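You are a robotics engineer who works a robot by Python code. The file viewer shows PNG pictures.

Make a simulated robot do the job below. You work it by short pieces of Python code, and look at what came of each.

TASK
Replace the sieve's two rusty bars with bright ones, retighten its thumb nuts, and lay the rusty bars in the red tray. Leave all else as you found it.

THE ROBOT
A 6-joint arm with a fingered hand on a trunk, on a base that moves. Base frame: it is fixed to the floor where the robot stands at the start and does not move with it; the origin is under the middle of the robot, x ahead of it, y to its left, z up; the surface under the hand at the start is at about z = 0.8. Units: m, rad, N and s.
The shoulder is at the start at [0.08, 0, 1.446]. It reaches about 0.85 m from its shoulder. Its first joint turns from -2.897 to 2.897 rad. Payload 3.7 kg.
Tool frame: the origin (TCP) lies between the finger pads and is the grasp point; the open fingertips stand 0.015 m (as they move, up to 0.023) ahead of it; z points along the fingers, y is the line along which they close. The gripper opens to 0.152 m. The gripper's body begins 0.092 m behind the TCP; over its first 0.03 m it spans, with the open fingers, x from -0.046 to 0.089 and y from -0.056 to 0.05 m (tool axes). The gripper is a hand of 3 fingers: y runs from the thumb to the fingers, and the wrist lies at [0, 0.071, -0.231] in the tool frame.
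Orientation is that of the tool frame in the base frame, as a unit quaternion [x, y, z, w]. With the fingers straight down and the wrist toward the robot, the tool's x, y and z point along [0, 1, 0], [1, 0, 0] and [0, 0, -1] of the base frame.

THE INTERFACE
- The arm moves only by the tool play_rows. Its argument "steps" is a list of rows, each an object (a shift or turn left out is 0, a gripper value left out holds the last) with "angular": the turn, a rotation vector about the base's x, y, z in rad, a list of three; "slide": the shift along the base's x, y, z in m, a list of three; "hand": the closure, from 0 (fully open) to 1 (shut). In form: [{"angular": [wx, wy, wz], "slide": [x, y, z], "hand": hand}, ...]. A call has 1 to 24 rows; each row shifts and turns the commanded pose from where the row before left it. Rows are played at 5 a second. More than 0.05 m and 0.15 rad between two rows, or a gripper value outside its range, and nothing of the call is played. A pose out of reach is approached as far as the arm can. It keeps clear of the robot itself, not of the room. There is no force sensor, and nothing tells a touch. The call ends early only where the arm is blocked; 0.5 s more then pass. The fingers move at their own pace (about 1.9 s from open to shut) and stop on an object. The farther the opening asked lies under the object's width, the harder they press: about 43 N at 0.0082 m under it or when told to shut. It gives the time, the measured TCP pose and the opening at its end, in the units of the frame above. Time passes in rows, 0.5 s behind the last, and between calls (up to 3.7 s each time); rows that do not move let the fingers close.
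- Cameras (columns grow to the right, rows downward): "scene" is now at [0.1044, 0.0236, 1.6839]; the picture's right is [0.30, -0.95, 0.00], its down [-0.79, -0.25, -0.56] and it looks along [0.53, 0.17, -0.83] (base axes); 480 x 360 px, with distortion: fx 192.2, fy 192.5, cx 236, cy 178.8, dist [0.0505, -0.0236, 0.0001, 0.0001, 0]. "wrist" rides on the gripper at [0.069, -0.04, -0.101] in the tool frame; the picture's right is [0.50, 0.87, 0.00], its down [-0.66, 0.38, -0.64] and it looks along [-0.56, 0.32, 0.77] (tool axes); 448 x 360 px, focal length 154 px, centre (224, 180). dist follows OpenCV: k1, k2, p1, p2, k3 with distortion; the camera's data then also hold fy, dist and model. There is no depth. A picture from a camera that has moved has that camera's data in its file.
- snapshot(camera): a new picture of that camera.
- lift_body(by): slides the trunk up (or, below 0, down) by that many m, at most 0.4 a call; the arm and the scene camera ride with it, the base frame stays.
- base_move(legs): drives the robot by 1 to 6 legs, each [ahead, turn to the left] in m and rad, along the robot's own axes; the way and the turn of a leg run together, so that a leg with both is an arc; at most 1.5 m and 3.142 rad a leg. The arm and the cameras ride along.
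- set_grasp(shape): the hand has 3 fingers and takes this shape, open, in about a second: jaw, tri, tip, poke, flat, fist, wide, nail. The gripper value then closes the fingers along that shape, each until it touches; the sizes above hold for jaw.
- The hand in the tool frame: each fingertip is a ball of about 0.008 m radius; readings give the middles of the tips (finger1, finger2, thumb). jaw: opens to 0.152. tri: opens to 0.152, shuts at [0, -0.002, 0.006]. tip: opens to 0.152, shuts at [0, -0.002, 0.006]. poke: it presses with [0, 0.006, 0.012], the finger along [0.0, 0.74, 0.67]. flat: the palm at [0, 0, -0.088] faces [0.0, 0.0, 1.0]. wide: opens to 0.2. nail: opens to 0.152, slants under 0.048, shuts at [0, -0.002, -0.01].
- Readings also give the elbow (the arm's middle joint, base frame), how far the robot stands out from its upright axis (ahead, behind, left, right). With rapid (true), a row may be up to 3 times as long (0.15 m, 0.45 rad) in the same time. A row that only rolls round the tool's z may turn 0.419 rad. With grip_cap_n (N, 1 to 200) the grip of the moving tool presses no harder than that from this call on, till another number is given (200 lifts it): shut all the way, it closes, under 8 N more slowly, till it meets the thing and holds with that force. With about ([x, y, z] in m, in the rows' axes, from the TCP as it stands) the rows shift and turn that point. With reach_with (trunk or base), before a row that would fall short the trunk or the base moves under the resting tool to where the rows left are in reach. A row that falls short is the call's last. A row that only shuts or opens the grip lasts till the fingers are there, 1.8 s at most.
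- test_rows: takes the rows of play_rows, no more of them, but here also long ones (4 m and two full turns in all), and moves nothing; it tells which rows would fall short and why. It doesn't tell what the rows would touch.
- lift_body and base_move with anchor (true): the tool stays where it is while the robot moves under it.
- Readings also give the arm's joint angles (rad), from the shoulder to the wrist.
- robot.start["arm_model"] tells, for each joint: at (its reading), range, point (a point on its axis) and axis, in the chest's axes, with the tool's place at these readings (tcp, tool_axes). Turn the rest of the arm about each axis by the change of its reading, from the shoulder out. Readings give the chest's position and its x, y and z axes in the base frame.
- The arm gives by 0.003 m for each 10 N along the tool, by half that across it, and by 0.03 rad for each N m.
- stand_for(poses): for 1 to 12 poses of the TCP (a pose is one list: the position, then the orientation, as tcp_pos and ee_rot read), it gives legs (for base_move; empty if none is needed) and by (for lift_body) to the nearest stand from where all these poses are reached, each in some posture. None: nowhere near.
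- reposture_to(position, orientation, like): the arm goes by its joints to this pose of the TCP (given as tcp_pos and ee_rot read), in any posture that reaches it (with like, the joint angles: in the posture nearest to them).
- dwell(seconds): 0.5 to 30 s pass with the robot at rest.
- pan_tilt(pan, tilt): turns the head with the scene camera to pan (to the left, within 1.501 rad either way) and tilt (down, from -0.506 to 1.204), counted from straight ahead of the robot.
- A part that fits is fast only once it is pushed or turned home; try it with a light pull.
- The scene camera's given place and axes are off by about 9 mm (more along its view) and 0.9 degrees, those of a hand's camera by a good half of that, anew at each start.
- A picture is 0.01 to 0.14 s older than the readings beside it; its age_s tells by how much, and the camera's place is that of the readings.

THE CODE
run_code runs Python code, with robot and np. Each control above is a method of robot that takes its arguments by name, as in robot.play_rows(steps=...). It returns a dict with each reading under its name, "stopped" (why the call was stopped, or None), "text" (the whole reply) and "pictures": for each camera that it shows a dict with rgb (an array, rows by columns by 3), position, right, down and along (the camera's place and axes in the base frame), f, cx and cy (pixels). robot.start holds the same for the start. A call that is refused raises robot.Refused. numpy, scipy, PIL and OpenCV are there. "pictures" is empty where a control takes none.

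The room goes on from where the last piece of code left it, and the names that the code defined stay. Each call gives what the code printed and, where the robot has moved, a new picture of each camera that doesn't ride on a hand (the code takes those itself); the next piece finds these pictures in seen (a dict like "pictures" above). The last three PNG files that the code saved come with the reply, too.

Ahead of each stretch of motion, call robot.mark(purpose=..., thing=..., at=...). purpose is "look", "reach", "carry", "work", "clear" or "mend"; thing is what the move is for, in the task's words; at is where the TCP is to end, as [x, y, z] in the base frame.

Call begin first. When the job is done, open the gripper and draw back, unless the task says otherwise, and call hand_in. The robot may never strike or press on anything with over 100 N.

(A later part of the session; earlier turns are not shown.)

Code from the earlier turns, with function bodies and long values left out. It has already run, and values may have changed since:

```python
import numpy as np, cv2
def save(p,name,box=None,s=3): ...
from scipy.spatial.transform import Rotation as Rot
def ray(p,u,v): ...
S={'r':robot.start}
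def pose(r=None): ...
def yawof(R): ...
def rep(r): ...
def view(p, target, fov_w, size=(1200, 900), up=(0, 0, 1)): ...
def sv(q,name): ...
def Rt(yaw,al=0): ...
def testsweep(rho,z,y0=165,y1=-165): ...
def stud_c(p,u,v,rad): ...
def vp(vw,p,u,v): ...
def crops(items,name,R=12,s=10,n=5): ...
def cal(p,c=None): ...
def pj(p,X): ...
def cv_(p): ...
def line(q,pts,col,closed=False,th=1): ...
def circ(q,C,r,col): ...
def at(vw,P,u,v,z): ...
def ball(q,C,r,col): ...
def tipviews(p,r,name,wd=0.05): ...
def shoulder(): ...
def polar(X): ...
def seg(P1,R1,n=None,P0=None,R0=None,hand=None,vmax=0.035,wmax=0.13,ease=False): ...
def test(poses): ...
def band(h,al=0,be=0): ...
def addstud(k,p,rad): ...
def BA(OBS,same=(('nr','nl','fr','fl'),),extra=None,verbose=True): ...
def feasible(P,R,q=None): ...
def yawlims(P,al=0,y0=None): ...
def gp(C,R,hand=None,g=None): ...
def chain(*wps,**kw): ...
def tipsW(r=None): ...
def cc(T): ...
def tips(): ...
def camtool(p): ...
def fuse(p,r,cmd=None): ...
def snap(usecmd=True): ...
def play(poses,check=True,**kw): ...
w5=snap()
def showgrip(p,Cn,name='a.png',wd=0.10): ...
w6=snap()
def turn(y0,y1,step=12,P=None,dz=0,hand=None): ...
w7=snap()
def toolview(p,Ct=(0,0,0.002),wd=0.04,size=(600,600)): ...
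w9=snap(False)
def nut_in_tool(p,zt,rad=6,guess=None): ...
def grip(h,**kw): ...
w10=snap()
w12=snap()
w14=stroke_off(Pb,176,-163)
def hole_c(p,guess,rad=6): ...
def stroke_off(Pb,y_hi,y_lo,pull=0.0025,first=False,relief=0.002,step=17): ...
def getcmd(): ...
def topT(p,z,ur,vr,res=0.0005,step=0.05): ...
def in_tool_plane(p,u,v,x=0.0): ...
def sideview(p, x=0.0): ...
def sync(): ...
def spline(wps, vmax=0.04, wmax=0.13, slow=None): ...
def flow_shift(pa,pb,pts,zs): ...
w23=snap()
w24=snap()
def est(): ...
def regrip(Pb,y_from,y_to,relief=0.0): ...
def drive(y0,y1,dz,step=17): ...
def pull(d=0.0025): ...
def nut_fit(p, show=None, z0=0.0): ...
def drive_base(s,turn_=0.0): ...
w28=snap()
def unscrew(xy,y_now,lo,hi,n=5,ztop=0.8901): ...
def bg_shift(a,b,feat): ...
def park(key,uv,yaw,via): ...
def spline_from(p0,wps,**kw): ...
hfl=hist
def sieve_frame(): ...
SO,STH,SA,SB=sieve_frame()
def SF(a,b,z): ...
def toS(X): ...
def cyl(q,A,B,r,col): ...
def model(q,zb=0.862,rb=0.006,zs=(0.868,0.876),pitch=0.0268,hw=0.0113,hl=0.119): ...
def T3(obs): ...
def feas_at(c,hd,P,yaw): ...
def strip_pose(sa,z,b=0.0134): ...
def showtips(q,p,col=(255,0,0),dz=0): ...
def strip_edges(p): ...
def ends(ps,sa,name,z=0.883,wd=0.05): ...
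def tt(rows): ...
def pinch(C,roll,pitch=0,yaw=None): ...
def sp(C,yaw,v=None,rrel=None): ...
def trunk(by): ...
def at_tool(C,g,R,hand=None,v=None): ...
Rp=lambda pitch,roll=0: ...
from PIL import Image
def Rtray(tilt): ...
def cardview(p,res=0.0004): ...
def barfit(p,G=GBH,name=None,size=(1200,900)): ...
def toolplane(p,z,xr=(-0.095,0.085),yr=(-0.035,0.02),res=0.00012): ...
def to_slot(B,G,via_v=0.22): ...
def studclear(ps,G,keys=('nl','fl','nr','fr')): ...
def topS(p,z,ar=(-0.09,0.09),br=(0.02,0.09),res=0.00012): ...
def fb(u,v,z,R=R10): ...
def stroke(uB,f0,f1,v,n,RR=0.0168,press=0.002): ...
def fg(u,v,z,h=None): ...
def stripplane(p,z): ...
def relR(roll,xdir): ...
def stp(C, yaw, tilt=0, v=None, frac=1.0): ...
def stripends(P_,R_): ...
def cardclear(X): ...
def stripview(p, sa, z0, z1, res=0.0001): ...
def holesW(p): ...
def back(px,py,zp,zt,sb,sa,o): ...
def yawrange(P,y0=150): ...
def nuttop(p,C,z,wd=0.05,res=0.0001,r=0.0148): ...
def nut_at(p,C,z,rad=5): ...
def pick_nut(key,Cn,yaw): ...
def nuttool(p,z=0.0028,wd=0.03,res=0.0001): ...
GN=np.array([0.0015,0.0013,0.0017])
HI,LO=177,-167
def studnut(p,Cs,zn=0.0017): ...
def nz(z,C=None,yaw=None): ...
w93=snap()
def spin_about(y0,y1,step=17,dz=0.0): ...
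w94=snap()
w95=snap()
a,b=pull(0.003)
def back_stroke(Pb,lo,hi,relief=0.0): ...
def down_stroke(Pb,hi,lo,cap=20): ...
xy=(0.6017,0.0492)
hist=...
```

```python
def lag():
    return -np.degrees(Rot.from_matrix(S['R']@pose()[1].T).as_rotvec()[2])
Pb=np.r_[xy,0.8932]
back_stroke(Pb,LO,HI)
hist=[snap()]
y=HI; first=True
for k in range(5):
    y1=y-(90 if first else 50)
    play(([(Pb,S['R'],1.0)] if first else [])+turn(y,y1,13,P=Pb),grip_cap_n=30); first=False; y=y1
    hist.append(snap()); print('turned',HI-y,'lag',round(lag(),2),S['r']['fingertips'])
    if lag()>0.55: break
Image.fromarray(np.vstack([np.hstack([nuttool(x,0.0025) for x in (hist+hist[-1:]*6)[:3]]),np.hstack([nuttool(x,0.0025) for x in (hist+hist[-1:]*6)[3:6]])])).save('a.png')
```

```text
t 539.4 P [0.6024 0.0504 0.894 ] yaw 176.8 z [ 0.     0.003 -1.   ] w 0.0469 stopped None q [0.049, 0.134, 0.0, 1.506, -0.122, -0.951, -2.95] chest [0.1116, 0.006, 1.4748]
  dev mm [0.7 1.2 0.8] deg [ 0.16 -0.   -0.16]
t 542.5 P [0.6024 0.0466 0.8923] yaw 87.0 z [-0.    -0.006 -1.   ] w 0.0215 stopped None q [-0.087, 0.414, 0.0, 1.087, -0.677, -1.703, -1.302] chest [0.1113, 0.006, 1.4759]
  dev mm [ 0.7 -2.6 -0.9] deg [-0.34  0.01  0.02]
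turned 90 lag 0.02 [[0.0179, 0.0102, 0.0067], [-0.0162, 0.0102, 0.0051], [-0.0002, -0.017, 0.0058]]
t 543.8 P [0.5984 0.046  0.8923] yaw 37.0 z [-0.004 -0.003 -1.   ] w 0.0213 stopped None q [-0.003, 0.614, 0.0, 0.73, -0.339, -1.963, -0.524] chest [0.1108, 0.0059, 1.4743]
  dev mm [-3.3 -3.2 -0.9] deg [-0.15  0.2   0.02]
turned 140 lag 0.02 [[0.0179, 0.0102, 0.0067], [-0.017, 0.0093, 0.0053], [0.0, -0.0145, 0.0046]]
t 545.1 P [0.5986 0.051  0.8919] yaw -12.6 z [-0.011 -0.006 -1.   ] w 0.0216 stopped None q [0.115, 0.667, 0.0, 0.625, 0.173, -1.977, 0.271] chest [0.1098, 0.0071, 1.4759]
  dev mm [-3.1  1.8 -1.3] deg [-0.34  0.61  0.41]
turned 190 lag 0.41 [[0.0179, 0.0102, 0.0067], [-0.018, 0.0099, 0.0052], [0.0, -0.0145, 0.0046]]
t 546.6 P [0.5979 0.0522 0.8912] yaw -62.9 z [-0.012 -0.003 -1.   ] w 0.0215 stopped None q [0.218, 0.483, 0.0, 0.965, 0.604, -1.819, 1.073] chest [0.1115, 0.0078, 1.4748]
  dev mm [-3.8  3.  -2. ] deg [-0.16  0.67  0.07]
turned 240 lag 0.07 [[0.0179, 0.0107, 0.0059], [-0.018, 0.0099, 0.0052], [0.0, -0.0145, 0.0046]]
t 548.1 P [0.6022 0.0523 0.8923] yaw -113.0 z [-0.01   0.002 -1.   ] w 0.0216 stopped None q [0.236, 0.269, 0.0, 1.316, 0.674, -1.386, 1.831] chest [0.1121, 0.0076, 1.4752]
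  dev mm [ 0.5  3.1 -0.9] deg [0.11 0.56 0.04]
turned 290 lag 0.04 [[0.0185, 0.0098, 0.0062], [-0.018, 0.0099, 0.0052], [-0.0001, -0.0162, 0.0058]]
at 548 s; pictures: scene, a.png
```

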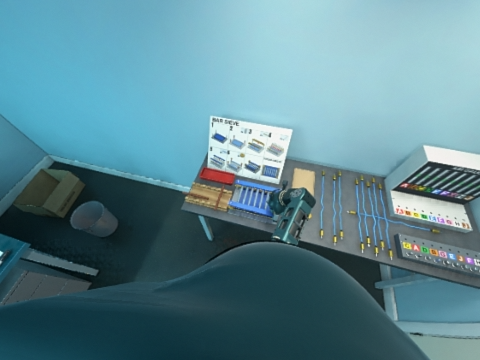

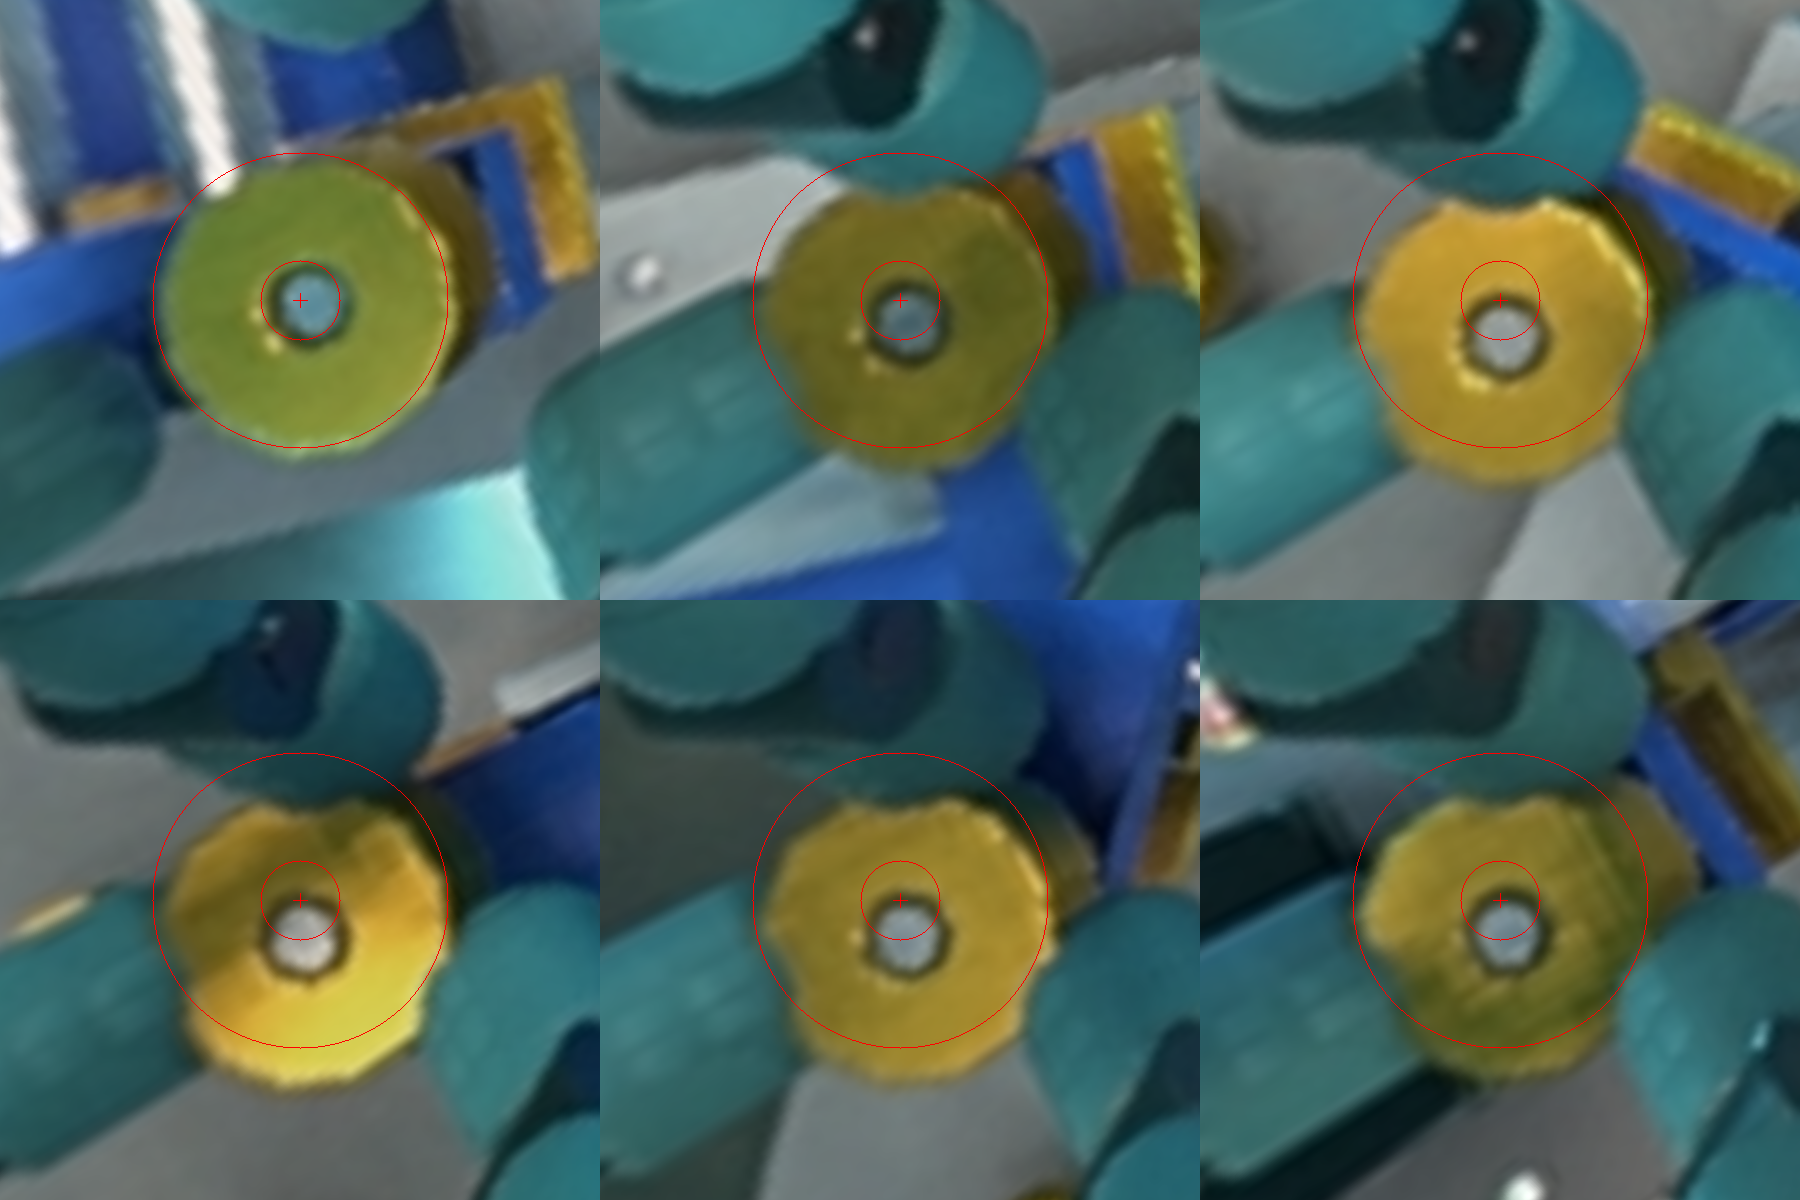

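```python
def nutphase(p,z=0.0015,show=False):
    # corners of the 12-sided rim, from the rim between the two fingers and beside the thumb
    P,R=p['tool']; c=cal(p); C=nut_in_tool(p,z,6)[0]; C=nut_in_tool(p,z,6,guess=P+R@C)[0]
    th=np.radians(np.arange(0,360,2.0)); rr=np.arange(0.011,0.019,0.00005)
    T_,R_=np.meshgrid(th,rr,indexing='ij')
    W=P+np.stack([C[0]+R_*np.cos(T_),C[1]+R_*np.sin(T_),np.full(T_.shape,z)],-1).reshape(-1,3)@R.T
    uv=pj(c,W).astype(np.float32)
    im=cv2.remap(np.ascontiguousarray(p['rgb']),uv[:,0].reshape(T_.shape),uv[:,1].reshape(T_.shape),cv2.INTER_CUBIC)
    return np.transpose(im,(1,0,2))[::-1]
def polarsheet(L,z=0.0015):
    ims=[cv2.resize(nutphase(p,z),(1440,200),interpolation=cv2.INTER_CUBIC) for p in L]
    im=np.vstack(ims)
    for t in range(0,360,30): cv2.line(im,(t*4,0),(t*4,im.shape[0]),(255,0,255),1)
    return im
play(turn(y,LO,13,P=Pb)); y=LO; hist.append(snap()); print('lag',lag(),S['r']['fingertips'])
Image.fromarray(polarsheet(hist)).save('a.png')
Image.fromarray(np.hstack([nuttool(x,0.0025) for x in hist[-3:]])).save('b.png')
```

```text
t 549.7 P [0.6054 0.0512 0.8919] yaw -166.8 z [ 0.001  0.004 -1.   ] w 0.0213 stopped None q [0.106, 0.136, 0.0, 1.499, 0.15, -0.946, 2.911] chest [0.1128, 0.0074, 1.4754]
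  dev mm [ 3.7  2.  -1.3] deg [ 0.25 -0.05  0.24]
lag 0.23508494012562564 [[0.0185, 0.0098, 0.0062], [-0.018, 0.0099, 0.0052], [-0.0001, -0.0162, 0.0058]]
at 550 s; pictures: scene, a.png, b.png
```

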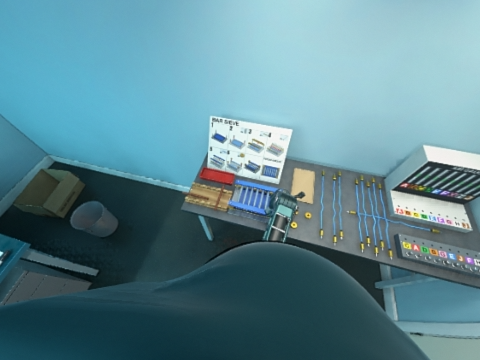

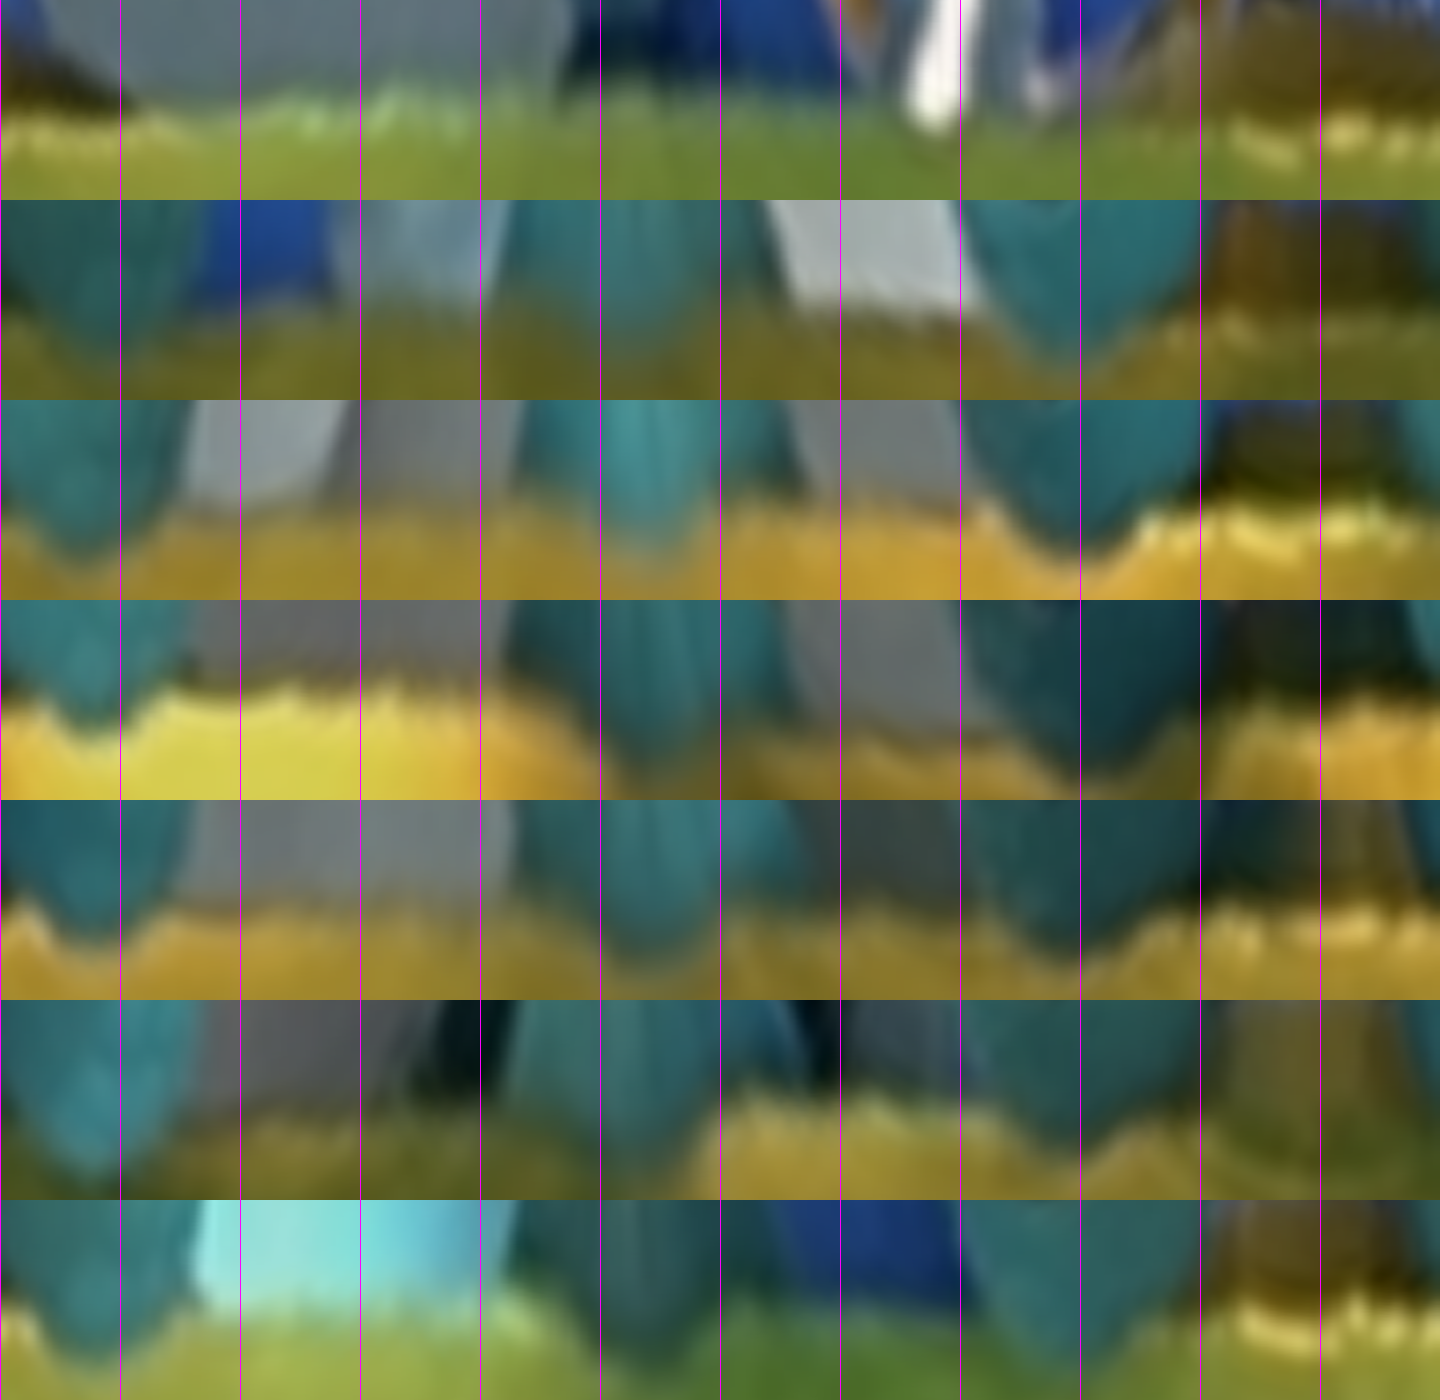

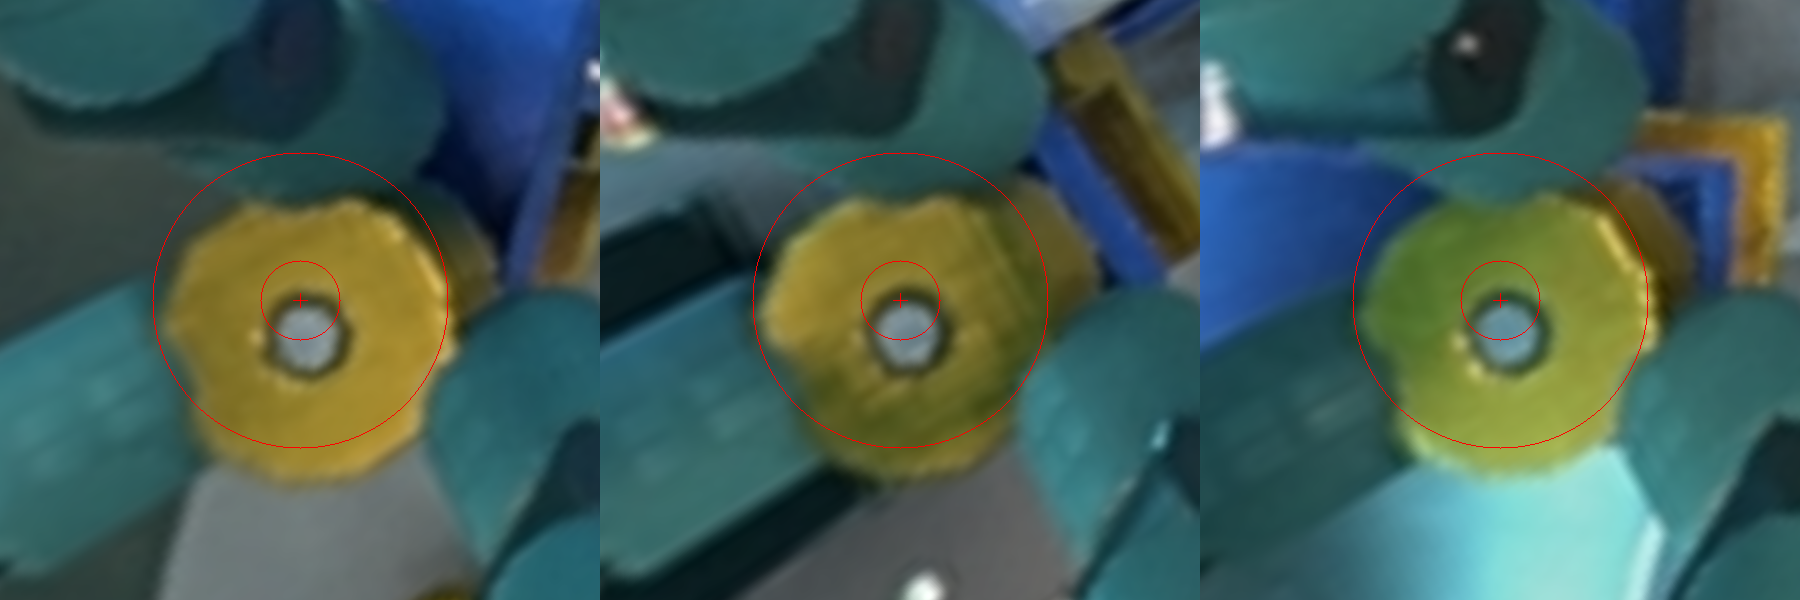

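```python
L={k:v for k,v in globals().items() if isinstance(v,list) and v and isinstance(v[0],dict) and 'rgb' in v[0]}
print({k:len(v) for k,v in L.items()})
cands=[]
for k in ['w%d'%i for i in range(3,30)]:
    p=globals().get(k)
    if p is not None and 'tool' in p:
        P,R=p['tool']; print(k,P.round(4),round(yawof(R)),p['tips'][2])
for k,v in L.items():
    print(k,[(x['tool'][0].round(3).tolist(),round(yawof(x['tool'][1]))) for x in v if 'tool' in x][:8])
```

```text
{'hist': 7, 'hfl': 6}
w3 [0.5854 0.0594 0.944 ] 85 [-0.0003 -0.052   0.0064]
w4 [0.6027 0.0537 0.924 ] 62 [ 0.     -0.0319  0.0064]
w5 [0.6024 0.0496 0.8932] 58 [ 0.     -0.0319  0.0064]
w6 [0.6019 0.0488 0.8922] 58 [ 0.0002 -0.0189  0.005 ]
w7 [0.6028 0.0507 0.8929] 176 [-0.0002 -0.0185  0.0046]
w8 [0.6027 0.0506 0.894 ] 176 [-0.0002 -0.0185  0.0046]
w9 [0.603  0.0511 0.8935] 176 [ 0.0007 -0.033   0.0062]
w10 [0.6025 0.0502 0.894 ] -163 [ 0.0007 -0.033   0.0062]
w11 [0.6027 0.0501 0.8931] -163 [ 0.0002 -0.0177  0.0048]
w12 [0.6038 0.05   0.8951] 176 [-0.0004 -0.0172  0.0039]
w13 [0.6037 0.05   0.8959] 176 [-0.0004 -0.0172  0.0039]
w14 [0.6029 0.0493 0.8958] 176 [ 0.0003 -0.0177  0.0051]
w15 [0.6029 0.0505 0.8966] 176 [ 0.0005 -0.0173  0.0057]
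w16 [0.6029 0.0489 0.8982] 176 [-0.0001 -0.0169  0.0055]
w17 [0.603  0.049  0.8995] 176 [-0.0001 -0.0169  0.0055]
w18 [0.603  0.0495 0.9269] 170 [-0.0005 -0.0175  0.0048]
w19 [ 0.6334 -0.1048  0.8214] 150 [-0.0005 -0.0175  0.0048]
w20 [ 0.6343 -0.1046  0.8167] 150 [-0.0005 -0.0175  0.0048]
w21 [ 0.6336 -0.1055  0.8151] 150 [-0.0005 -0.0175  0.0048]
w22 [ 0.5982 -0.0298  0.9414] 135 [-0.0003 -0.0335  0.0059]
w23 [0.5628 0.2612 0.8927] 98 [ 0.0001 -0.0315  0.006 ]
w24 [0.5612 0.2604 0.8935] -134 [ 0.     -0.0328  0.0066]
w25 [0.5615 0.2605 0.8936] -156 [ 0.0001 -0.0203  0.0038]
w26 [0.5606 0.2623 0.9243] -163 [ 0.0002 -0.0184  0.0052]
w27 [ 0.6143 -0.0082  0.9413] 120 [ 0.     -0.0316  0.0062]
w28 [0.7307 0.0738 0.8923] 68 [ 0.     -0.0316  0.0062]
w29 [ 0.6839 -0.0156  0.9403] 125 [ 0.0001 -0.032   0.0055]
hist [([0.602, 0.05, 0.894], 177), ([0.602, 0.048, 0.893], 87), ([0.6, 0.048, 0.893], 37), ([0.6, 0.05, 0.893], -13), ([0.6, 0.052, 0.892], -63), ([0.602, 0.052, 0.893], -113), ([0.604, 0.051, 0.892], -167)]
hfl [([0.693, 0.285, 0.893], -134), ([0.693, 0.285, 0.893], -155), ([0.692, 0.285, 0.894], -155), ([0.691, 0.285, 0.895], -155), ([0.692, 0.284, 0.897], -155), ([0.692, 0.284, 0.897], -155)]
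at 550 s; pictures: none, as the robot has not moved
```

```python
def nutzoom(p,z=0.002,wd=0.0085):
    P,R=p['tool']; c=cal(p); C=nut_in_tool(p,z,6)[0]; C=nut_in_tool(p,z,6,guess=P+R@C)[0]
    xs=np.linspace(-wd,wd,300); X,Y=np.meshgrid(xs,xs)
    uv=pj(c,P+np.stack([C[0]+X.ravel(),C[1]+Y.ravel(),np.full(X.size,z)],1)@R.T).astype(np.float32)
    return cv2.remap(np.ascontiguousarray(p['rgb']),uv[:,0].reshape(X.shape),uv[:,1].reshape(X.shape),cv2.INTER_LANCZOS4)
Image.fromarray(np.vstack([np.hstack([nutzoom(x) for x in (w5,w6,w7,w10,w12,w14)]),np.hstack([nutzoom(x) for x in (w24,hfl[0],w28,hfl[1],hfl[2],hfl[3])]),np.hstack([nutzoom(x) for x in (hist[0],hist[1],hist[2],hist[4],hist[5],hist[6])])])).save('a.png')
Image.fromarray(np.hstack([nuttool(x,0.0025) for x in (w5,w7,w10)])).save('b.png')
```

```text
at 550 s; pictures: a.png, b.png
```

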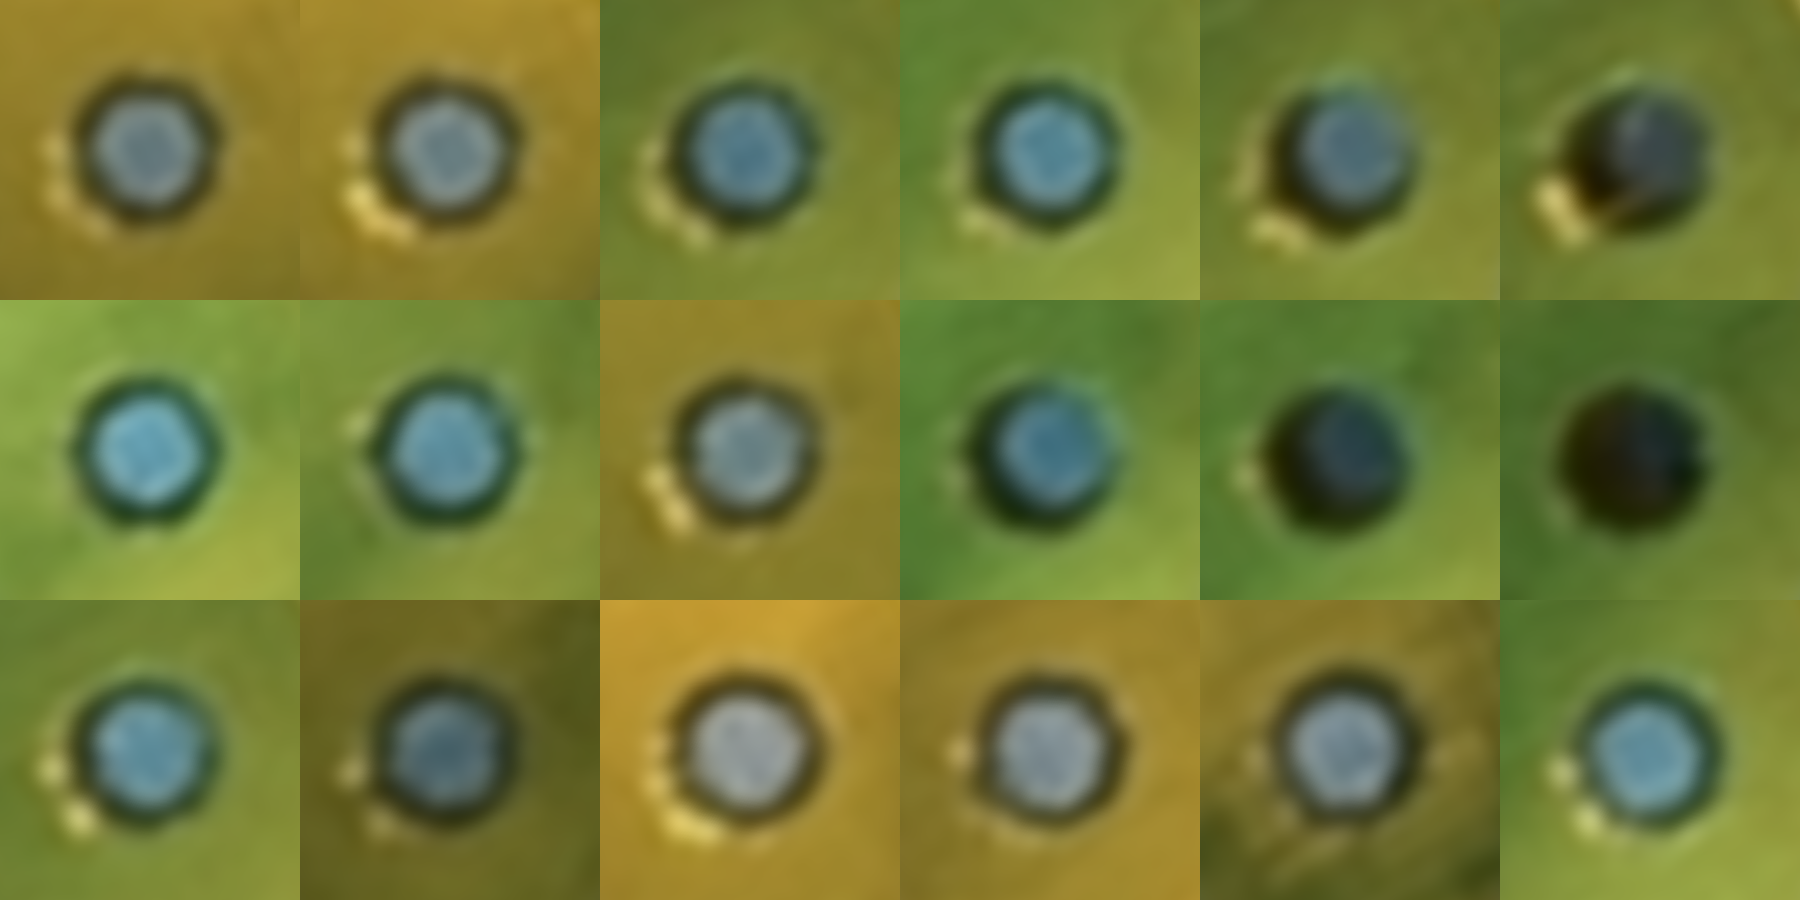

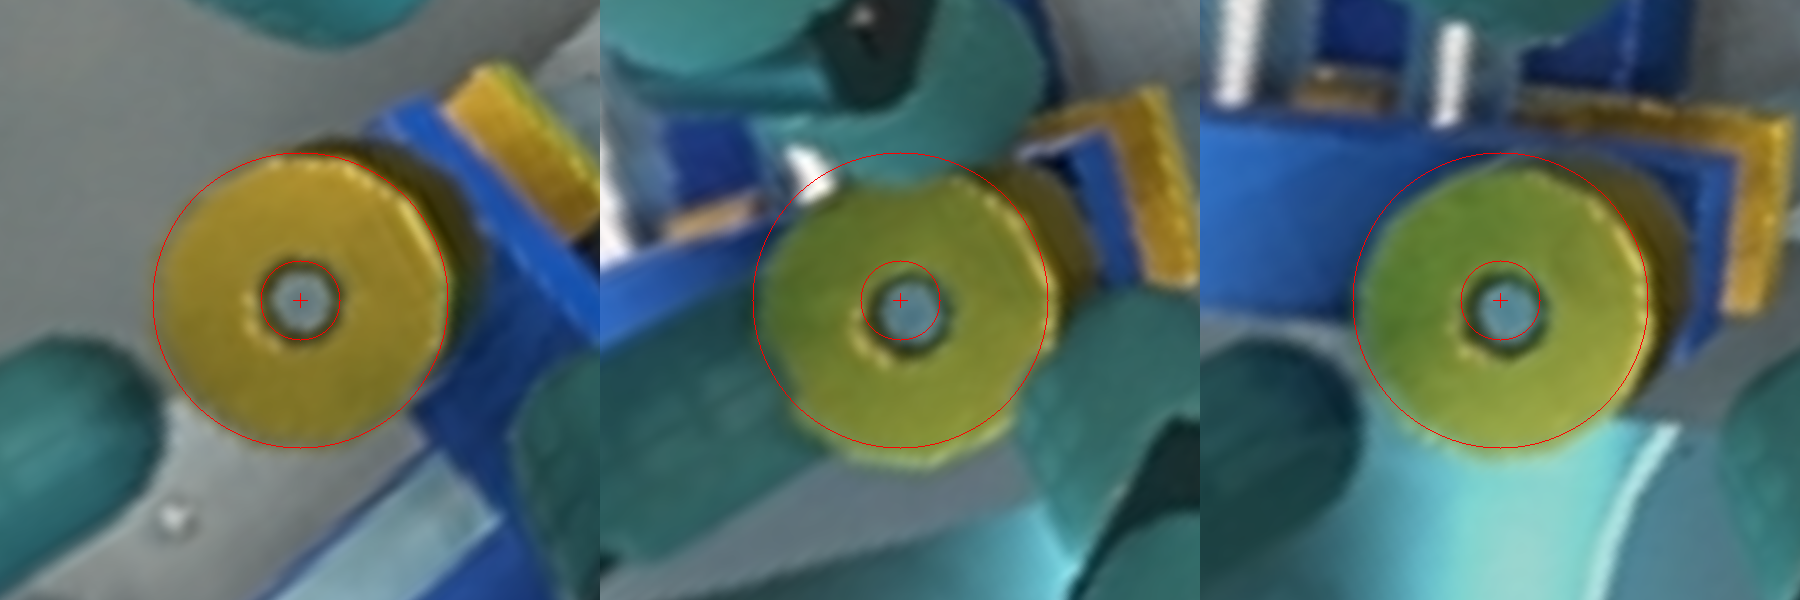

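```python
back_stroke(Pb,LO,HI)
hist2=[snap()]
y=HI
for k in range(2):
    y1=y-(40 if k==0 else 50)
    play(([(Pb,S['R'],1.0)] if k==0 else [])+turn(y,y1,10,P=Pb),grip_cap_n=25); y=y1
    hist2.append(snap()); print('turned',HI-y,'lag',round(lag(),2),S['r']['fingertips'])
    if lag()>0.55: break
Image.fromarray(polarsheet(hist2)).save('a.png')
Image.fromarray(np.hstack([nuttool(x,0.0025) for x in hist2[-3:]])).save('b.png')
Image.fromarray(np.hstack([nutzoom(x) for x in [w5,w10]+hist2])).save('c.png')
```

```text
t 554.8 P [0.603  0.0494 0.8942] yaw 177.0 z [ 0.004 -0.002 -1.   ] w 0.0486 stopped None q [0.049, 0.133, 0.0, 1.508, -0.126, -0.946, -2.951] chest [0.1104, 0.0065, 1.4746]
  dev mm [1.3 0.2 1. ] deg [-0.09 -0.24  0.  ]
t 557.5 P [0.6014 0.0483 0.892 ] yaw 136.8 z [ 0.003 -0.003 -1.   ] w 0.0256 stopped None q [-0.066, 0.211, 0.0, 1.398, -0.602, -1.227, -2.075] chest [0.1108, 0.0065, 1.4746]
  dev mm [-0.3 -0.9 -1.2] deg [-0.16 -0.2  -0.23]
turned 40 lag -0.23 [[0.0176, 0.0092, 0.0053], [-0.0172, 0.0099, 0.0055], [0.0007, -0.0181, 0.005]]
t 558.9 P [0.6009 0.048  0.8931] yaw 87.0 z [ 0.004 -0.002 -1.   ] w 0.0256 stopped None q [-0.089, 0.408, 0.0, 1.094, -0.675, -1.702, -1.3] chest [0.1105, 0.0066, 1.4745]
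  dev mm [-0.8 -1.2 -0.1] deg [-0.12 -0.23  0.02]
turned 90 lag 0.02 [[0.0176, 0.0092, 0.0053], [-0.0172, 0.0099, 0.0055], [0.0007, -0.0181, 0.005]]
at 559 s; pictures: scene, a.png, b.png, c.png
```

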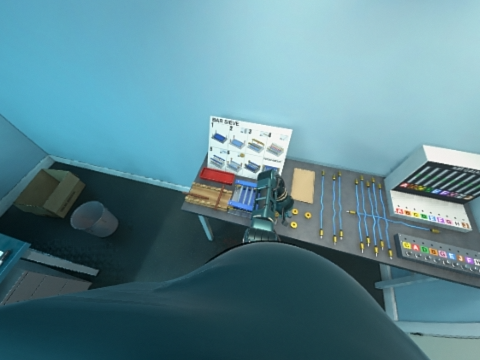

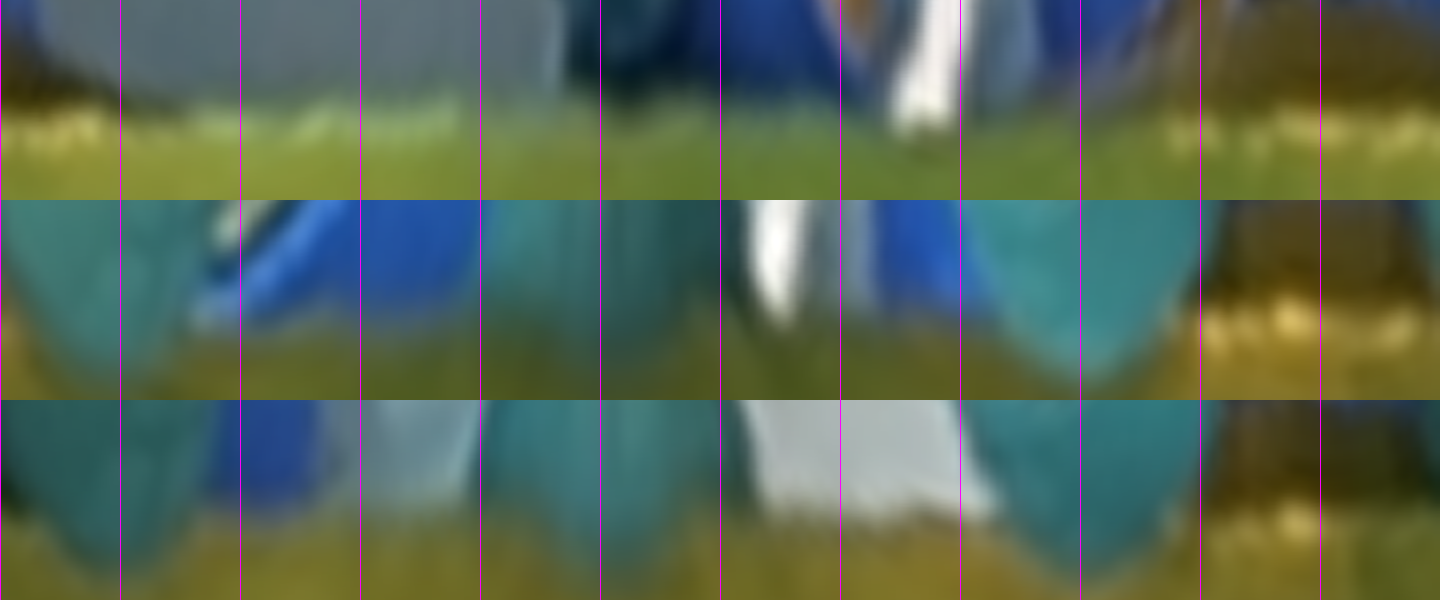

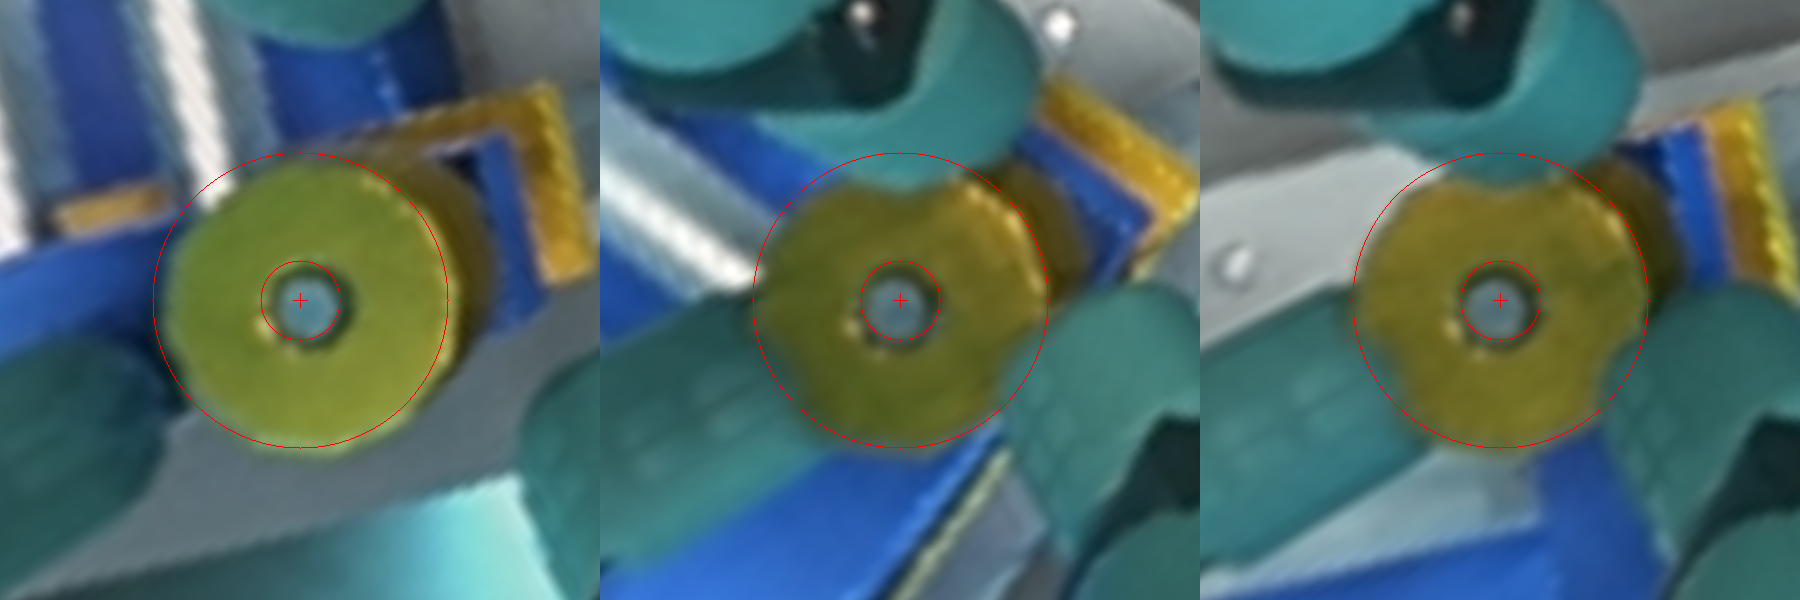

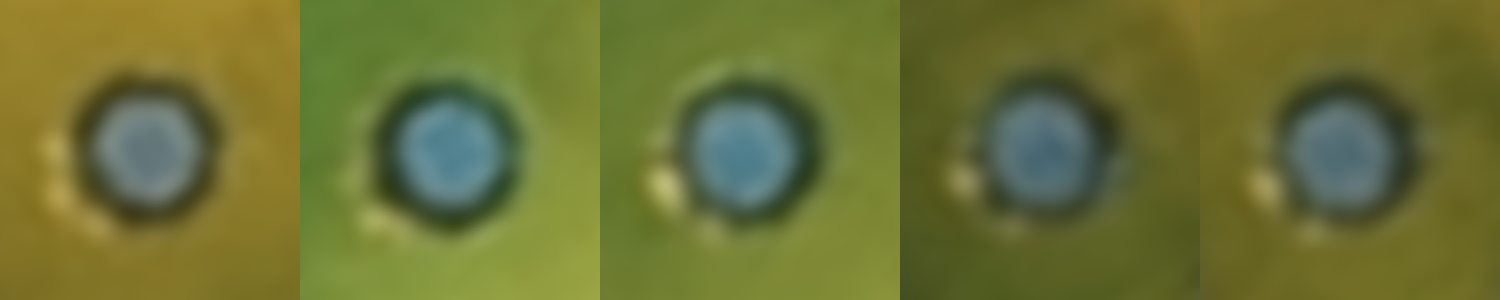

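```python
from scipy.optimize import least_squares
from scipy.special import erf
def proud(p,z=0.002,full=False):
    P,R=p['tool']; c=cal(p); C=nut_in_tool(p,z,6)[0]; C=nut_in_tool(p,z,6,guess=P+R@C)[0]
    u0,v0=pj(c,P+R@C)[0]; U,V=np.meshgrid(np.arange(int(u0)-9,int(u0)+10),np.arange(int(v0)-9,int(v0)+10))
    o=R.T@(c['position']-P); D=np.array([R.T@ray(c,u,v) for u,v in zip(U.ravel(),V.ravel())]); X=o+D*((z-o[2])/D[:,2])[:,None]
    X=(X[:,:2]-C[:2])*1000; m=np.hypot(*X.T)<6.3; X=X[m]; I=p['rgb'][V.ravel(),U.ravel()].astype(float)[m]
    def basis(q):
        h=0.5*(1-erf((np.hypot(*(X-q[0:2]).T)-q[4])/q[6])); s=0.5*(1-erf((np.hypot(*(X-q[2:4]).T)-q[5])/q[6]))
        return np.stack([(1-h)*(1-s),(1-h)*X[:,0],(1-h)*X[:,1],h*(1-s),s],1)
    def res(q):
        B=basis(q); return np.r_[(B@np.linalg.lstsq(B,I,rcond=None)[0]-I).ravel(),(q[4]-4.2)*60,(q[5]-3.1)*60]
    q=least_squares(res,[0,0,0,0,4.2,3.1,0.6],loss='soft_l1',f_scale=6).x
    d=q[2:4]-q[0:2]; e=(C[:2]-o[:2]); k=np.linalg.norm(e)/(z-o[2]); e/=np.linalg.norm(e)
    return (round(d@e/k,2),round(float(d[0]*e[1]-d[1]*e[0]),2),q[4:].round(2)) if full else round(d@e/k,2)
for nm,x in [('w5 0',w5),('w6 0',w6),('w7 -.33',w7),('w9 -.33',w9),('w10 -.33',w10),('w12 -1.27',w12),('w23',w23),('w24',w24),('w28',w28),('fl0',hfl[0]),('fl1 -.94',hfl[1])]: print(nm,proud(x,full=True))
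for t,x in zip((0,90,140,190,240,290,344),hist): print(t,proud(x,full=True))
for t,x in zip((344,384,434),hist2): print(t,proud(x,full=True))
```

```text
w5 0 (np.float64(-0.1), -0.02, array([4.35, 2.96, 0.55]))
w6 0 (np.float64(-0.03), 0.07, array([4.41, 2.99, 0.57]))
w7 -.33 (np.float64(-0.65), -0.11, array([4.23, 3.07, 0.69]))
w9 -.33 (np.float64(-0.62), -0.15, array([4.19, 2.97, 0.66]))
w10 -.33 (np.float64(-0.53), -0.02, array([4.22, 2.98, 0.62]))
w12 -1.27 (np.float64(-1.83), -0.32, array([4.11, 3.23, 0.7 ]))
w23 (np.float64(-0.1), -0.09, array([4.23, 2.95, 0.57]))
w24 (np.float64(-0.4), -0.12, array([4.32, 2.94, 0.54]))
w28 (np.float64(-0.2), 0.06, array([4.35, 2.93, 0.53]))
fl0 (np.float64(-0.56), -0.23, array([4.31, 3.03, 0.55]))
fl1 -.94 (np.float64(-1.83), -0.19, array([4.18, 3.22, 0.75]))
0 (np.float64(-0.51), -0.11, array([4.19, 2.99, 0.66]))
90 (np.float64(-0.09), -0.07, array([4.35, 2.98, 0.58]))
140 (np.float64(0.12), 0.07, array([4.46, 3.  , 0.55]))
190 (np.float64(0.23), 0.41, array([4.57, 3.06, 0.6 ]))
240 (np.float64(0.18), 0.14, array([4.45, 3.01, 0.53]))
290 (np.float64(0.58), 0.03, array([4.39, 3.1 , 0.67]))
344 (np.float64(0.57), 0.05, array([4.19, 3.01, 0.6 ]))
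344 (np.float64(0.71), -0.23, array([4.12, 3.03, 0.65]))
384 (np.float64(0.9), -0.08, array([4.19, 3.03, 0.69]))
434 (np.float64(0.88), 0.06, array([4.19, 3.05, 0.63]))
at 559 s; pictures: none, as the robot has not moved
```

```python
p=snap(); save(p,'b.png')
ims=[]
for x in (hist[0],hist2[0],hist2[1],p):
    q=view(cal(x),SF(-SA,SB,0.883),0.07,(450,450))
    line(q,[SF(-SA-0.011,0.119,0.8765),SF(-SA+0.011,0.119,0.8765),SF(-SA+0.011,0,0.8765)],(255,0,0)); line(q,[SF(-SA-0.011,0.119,0.8765),SF(-SA-0.011,0,0.8765)],(255,0,0)); line(q,[SF(-SA,SB,0.8765),SF(-SA,SB,0.8904)],(255,0,0))
    ims.append(q['rgb'])
sv(np.hstack(ims),'a.png')
sc=robot.snapshot(camera='scene')['pictures']['scene']; save(sc,'c.png',(200,150,320,240),10)
```

```text
at 559 s; pictures: b.png, a.png, c.png
```

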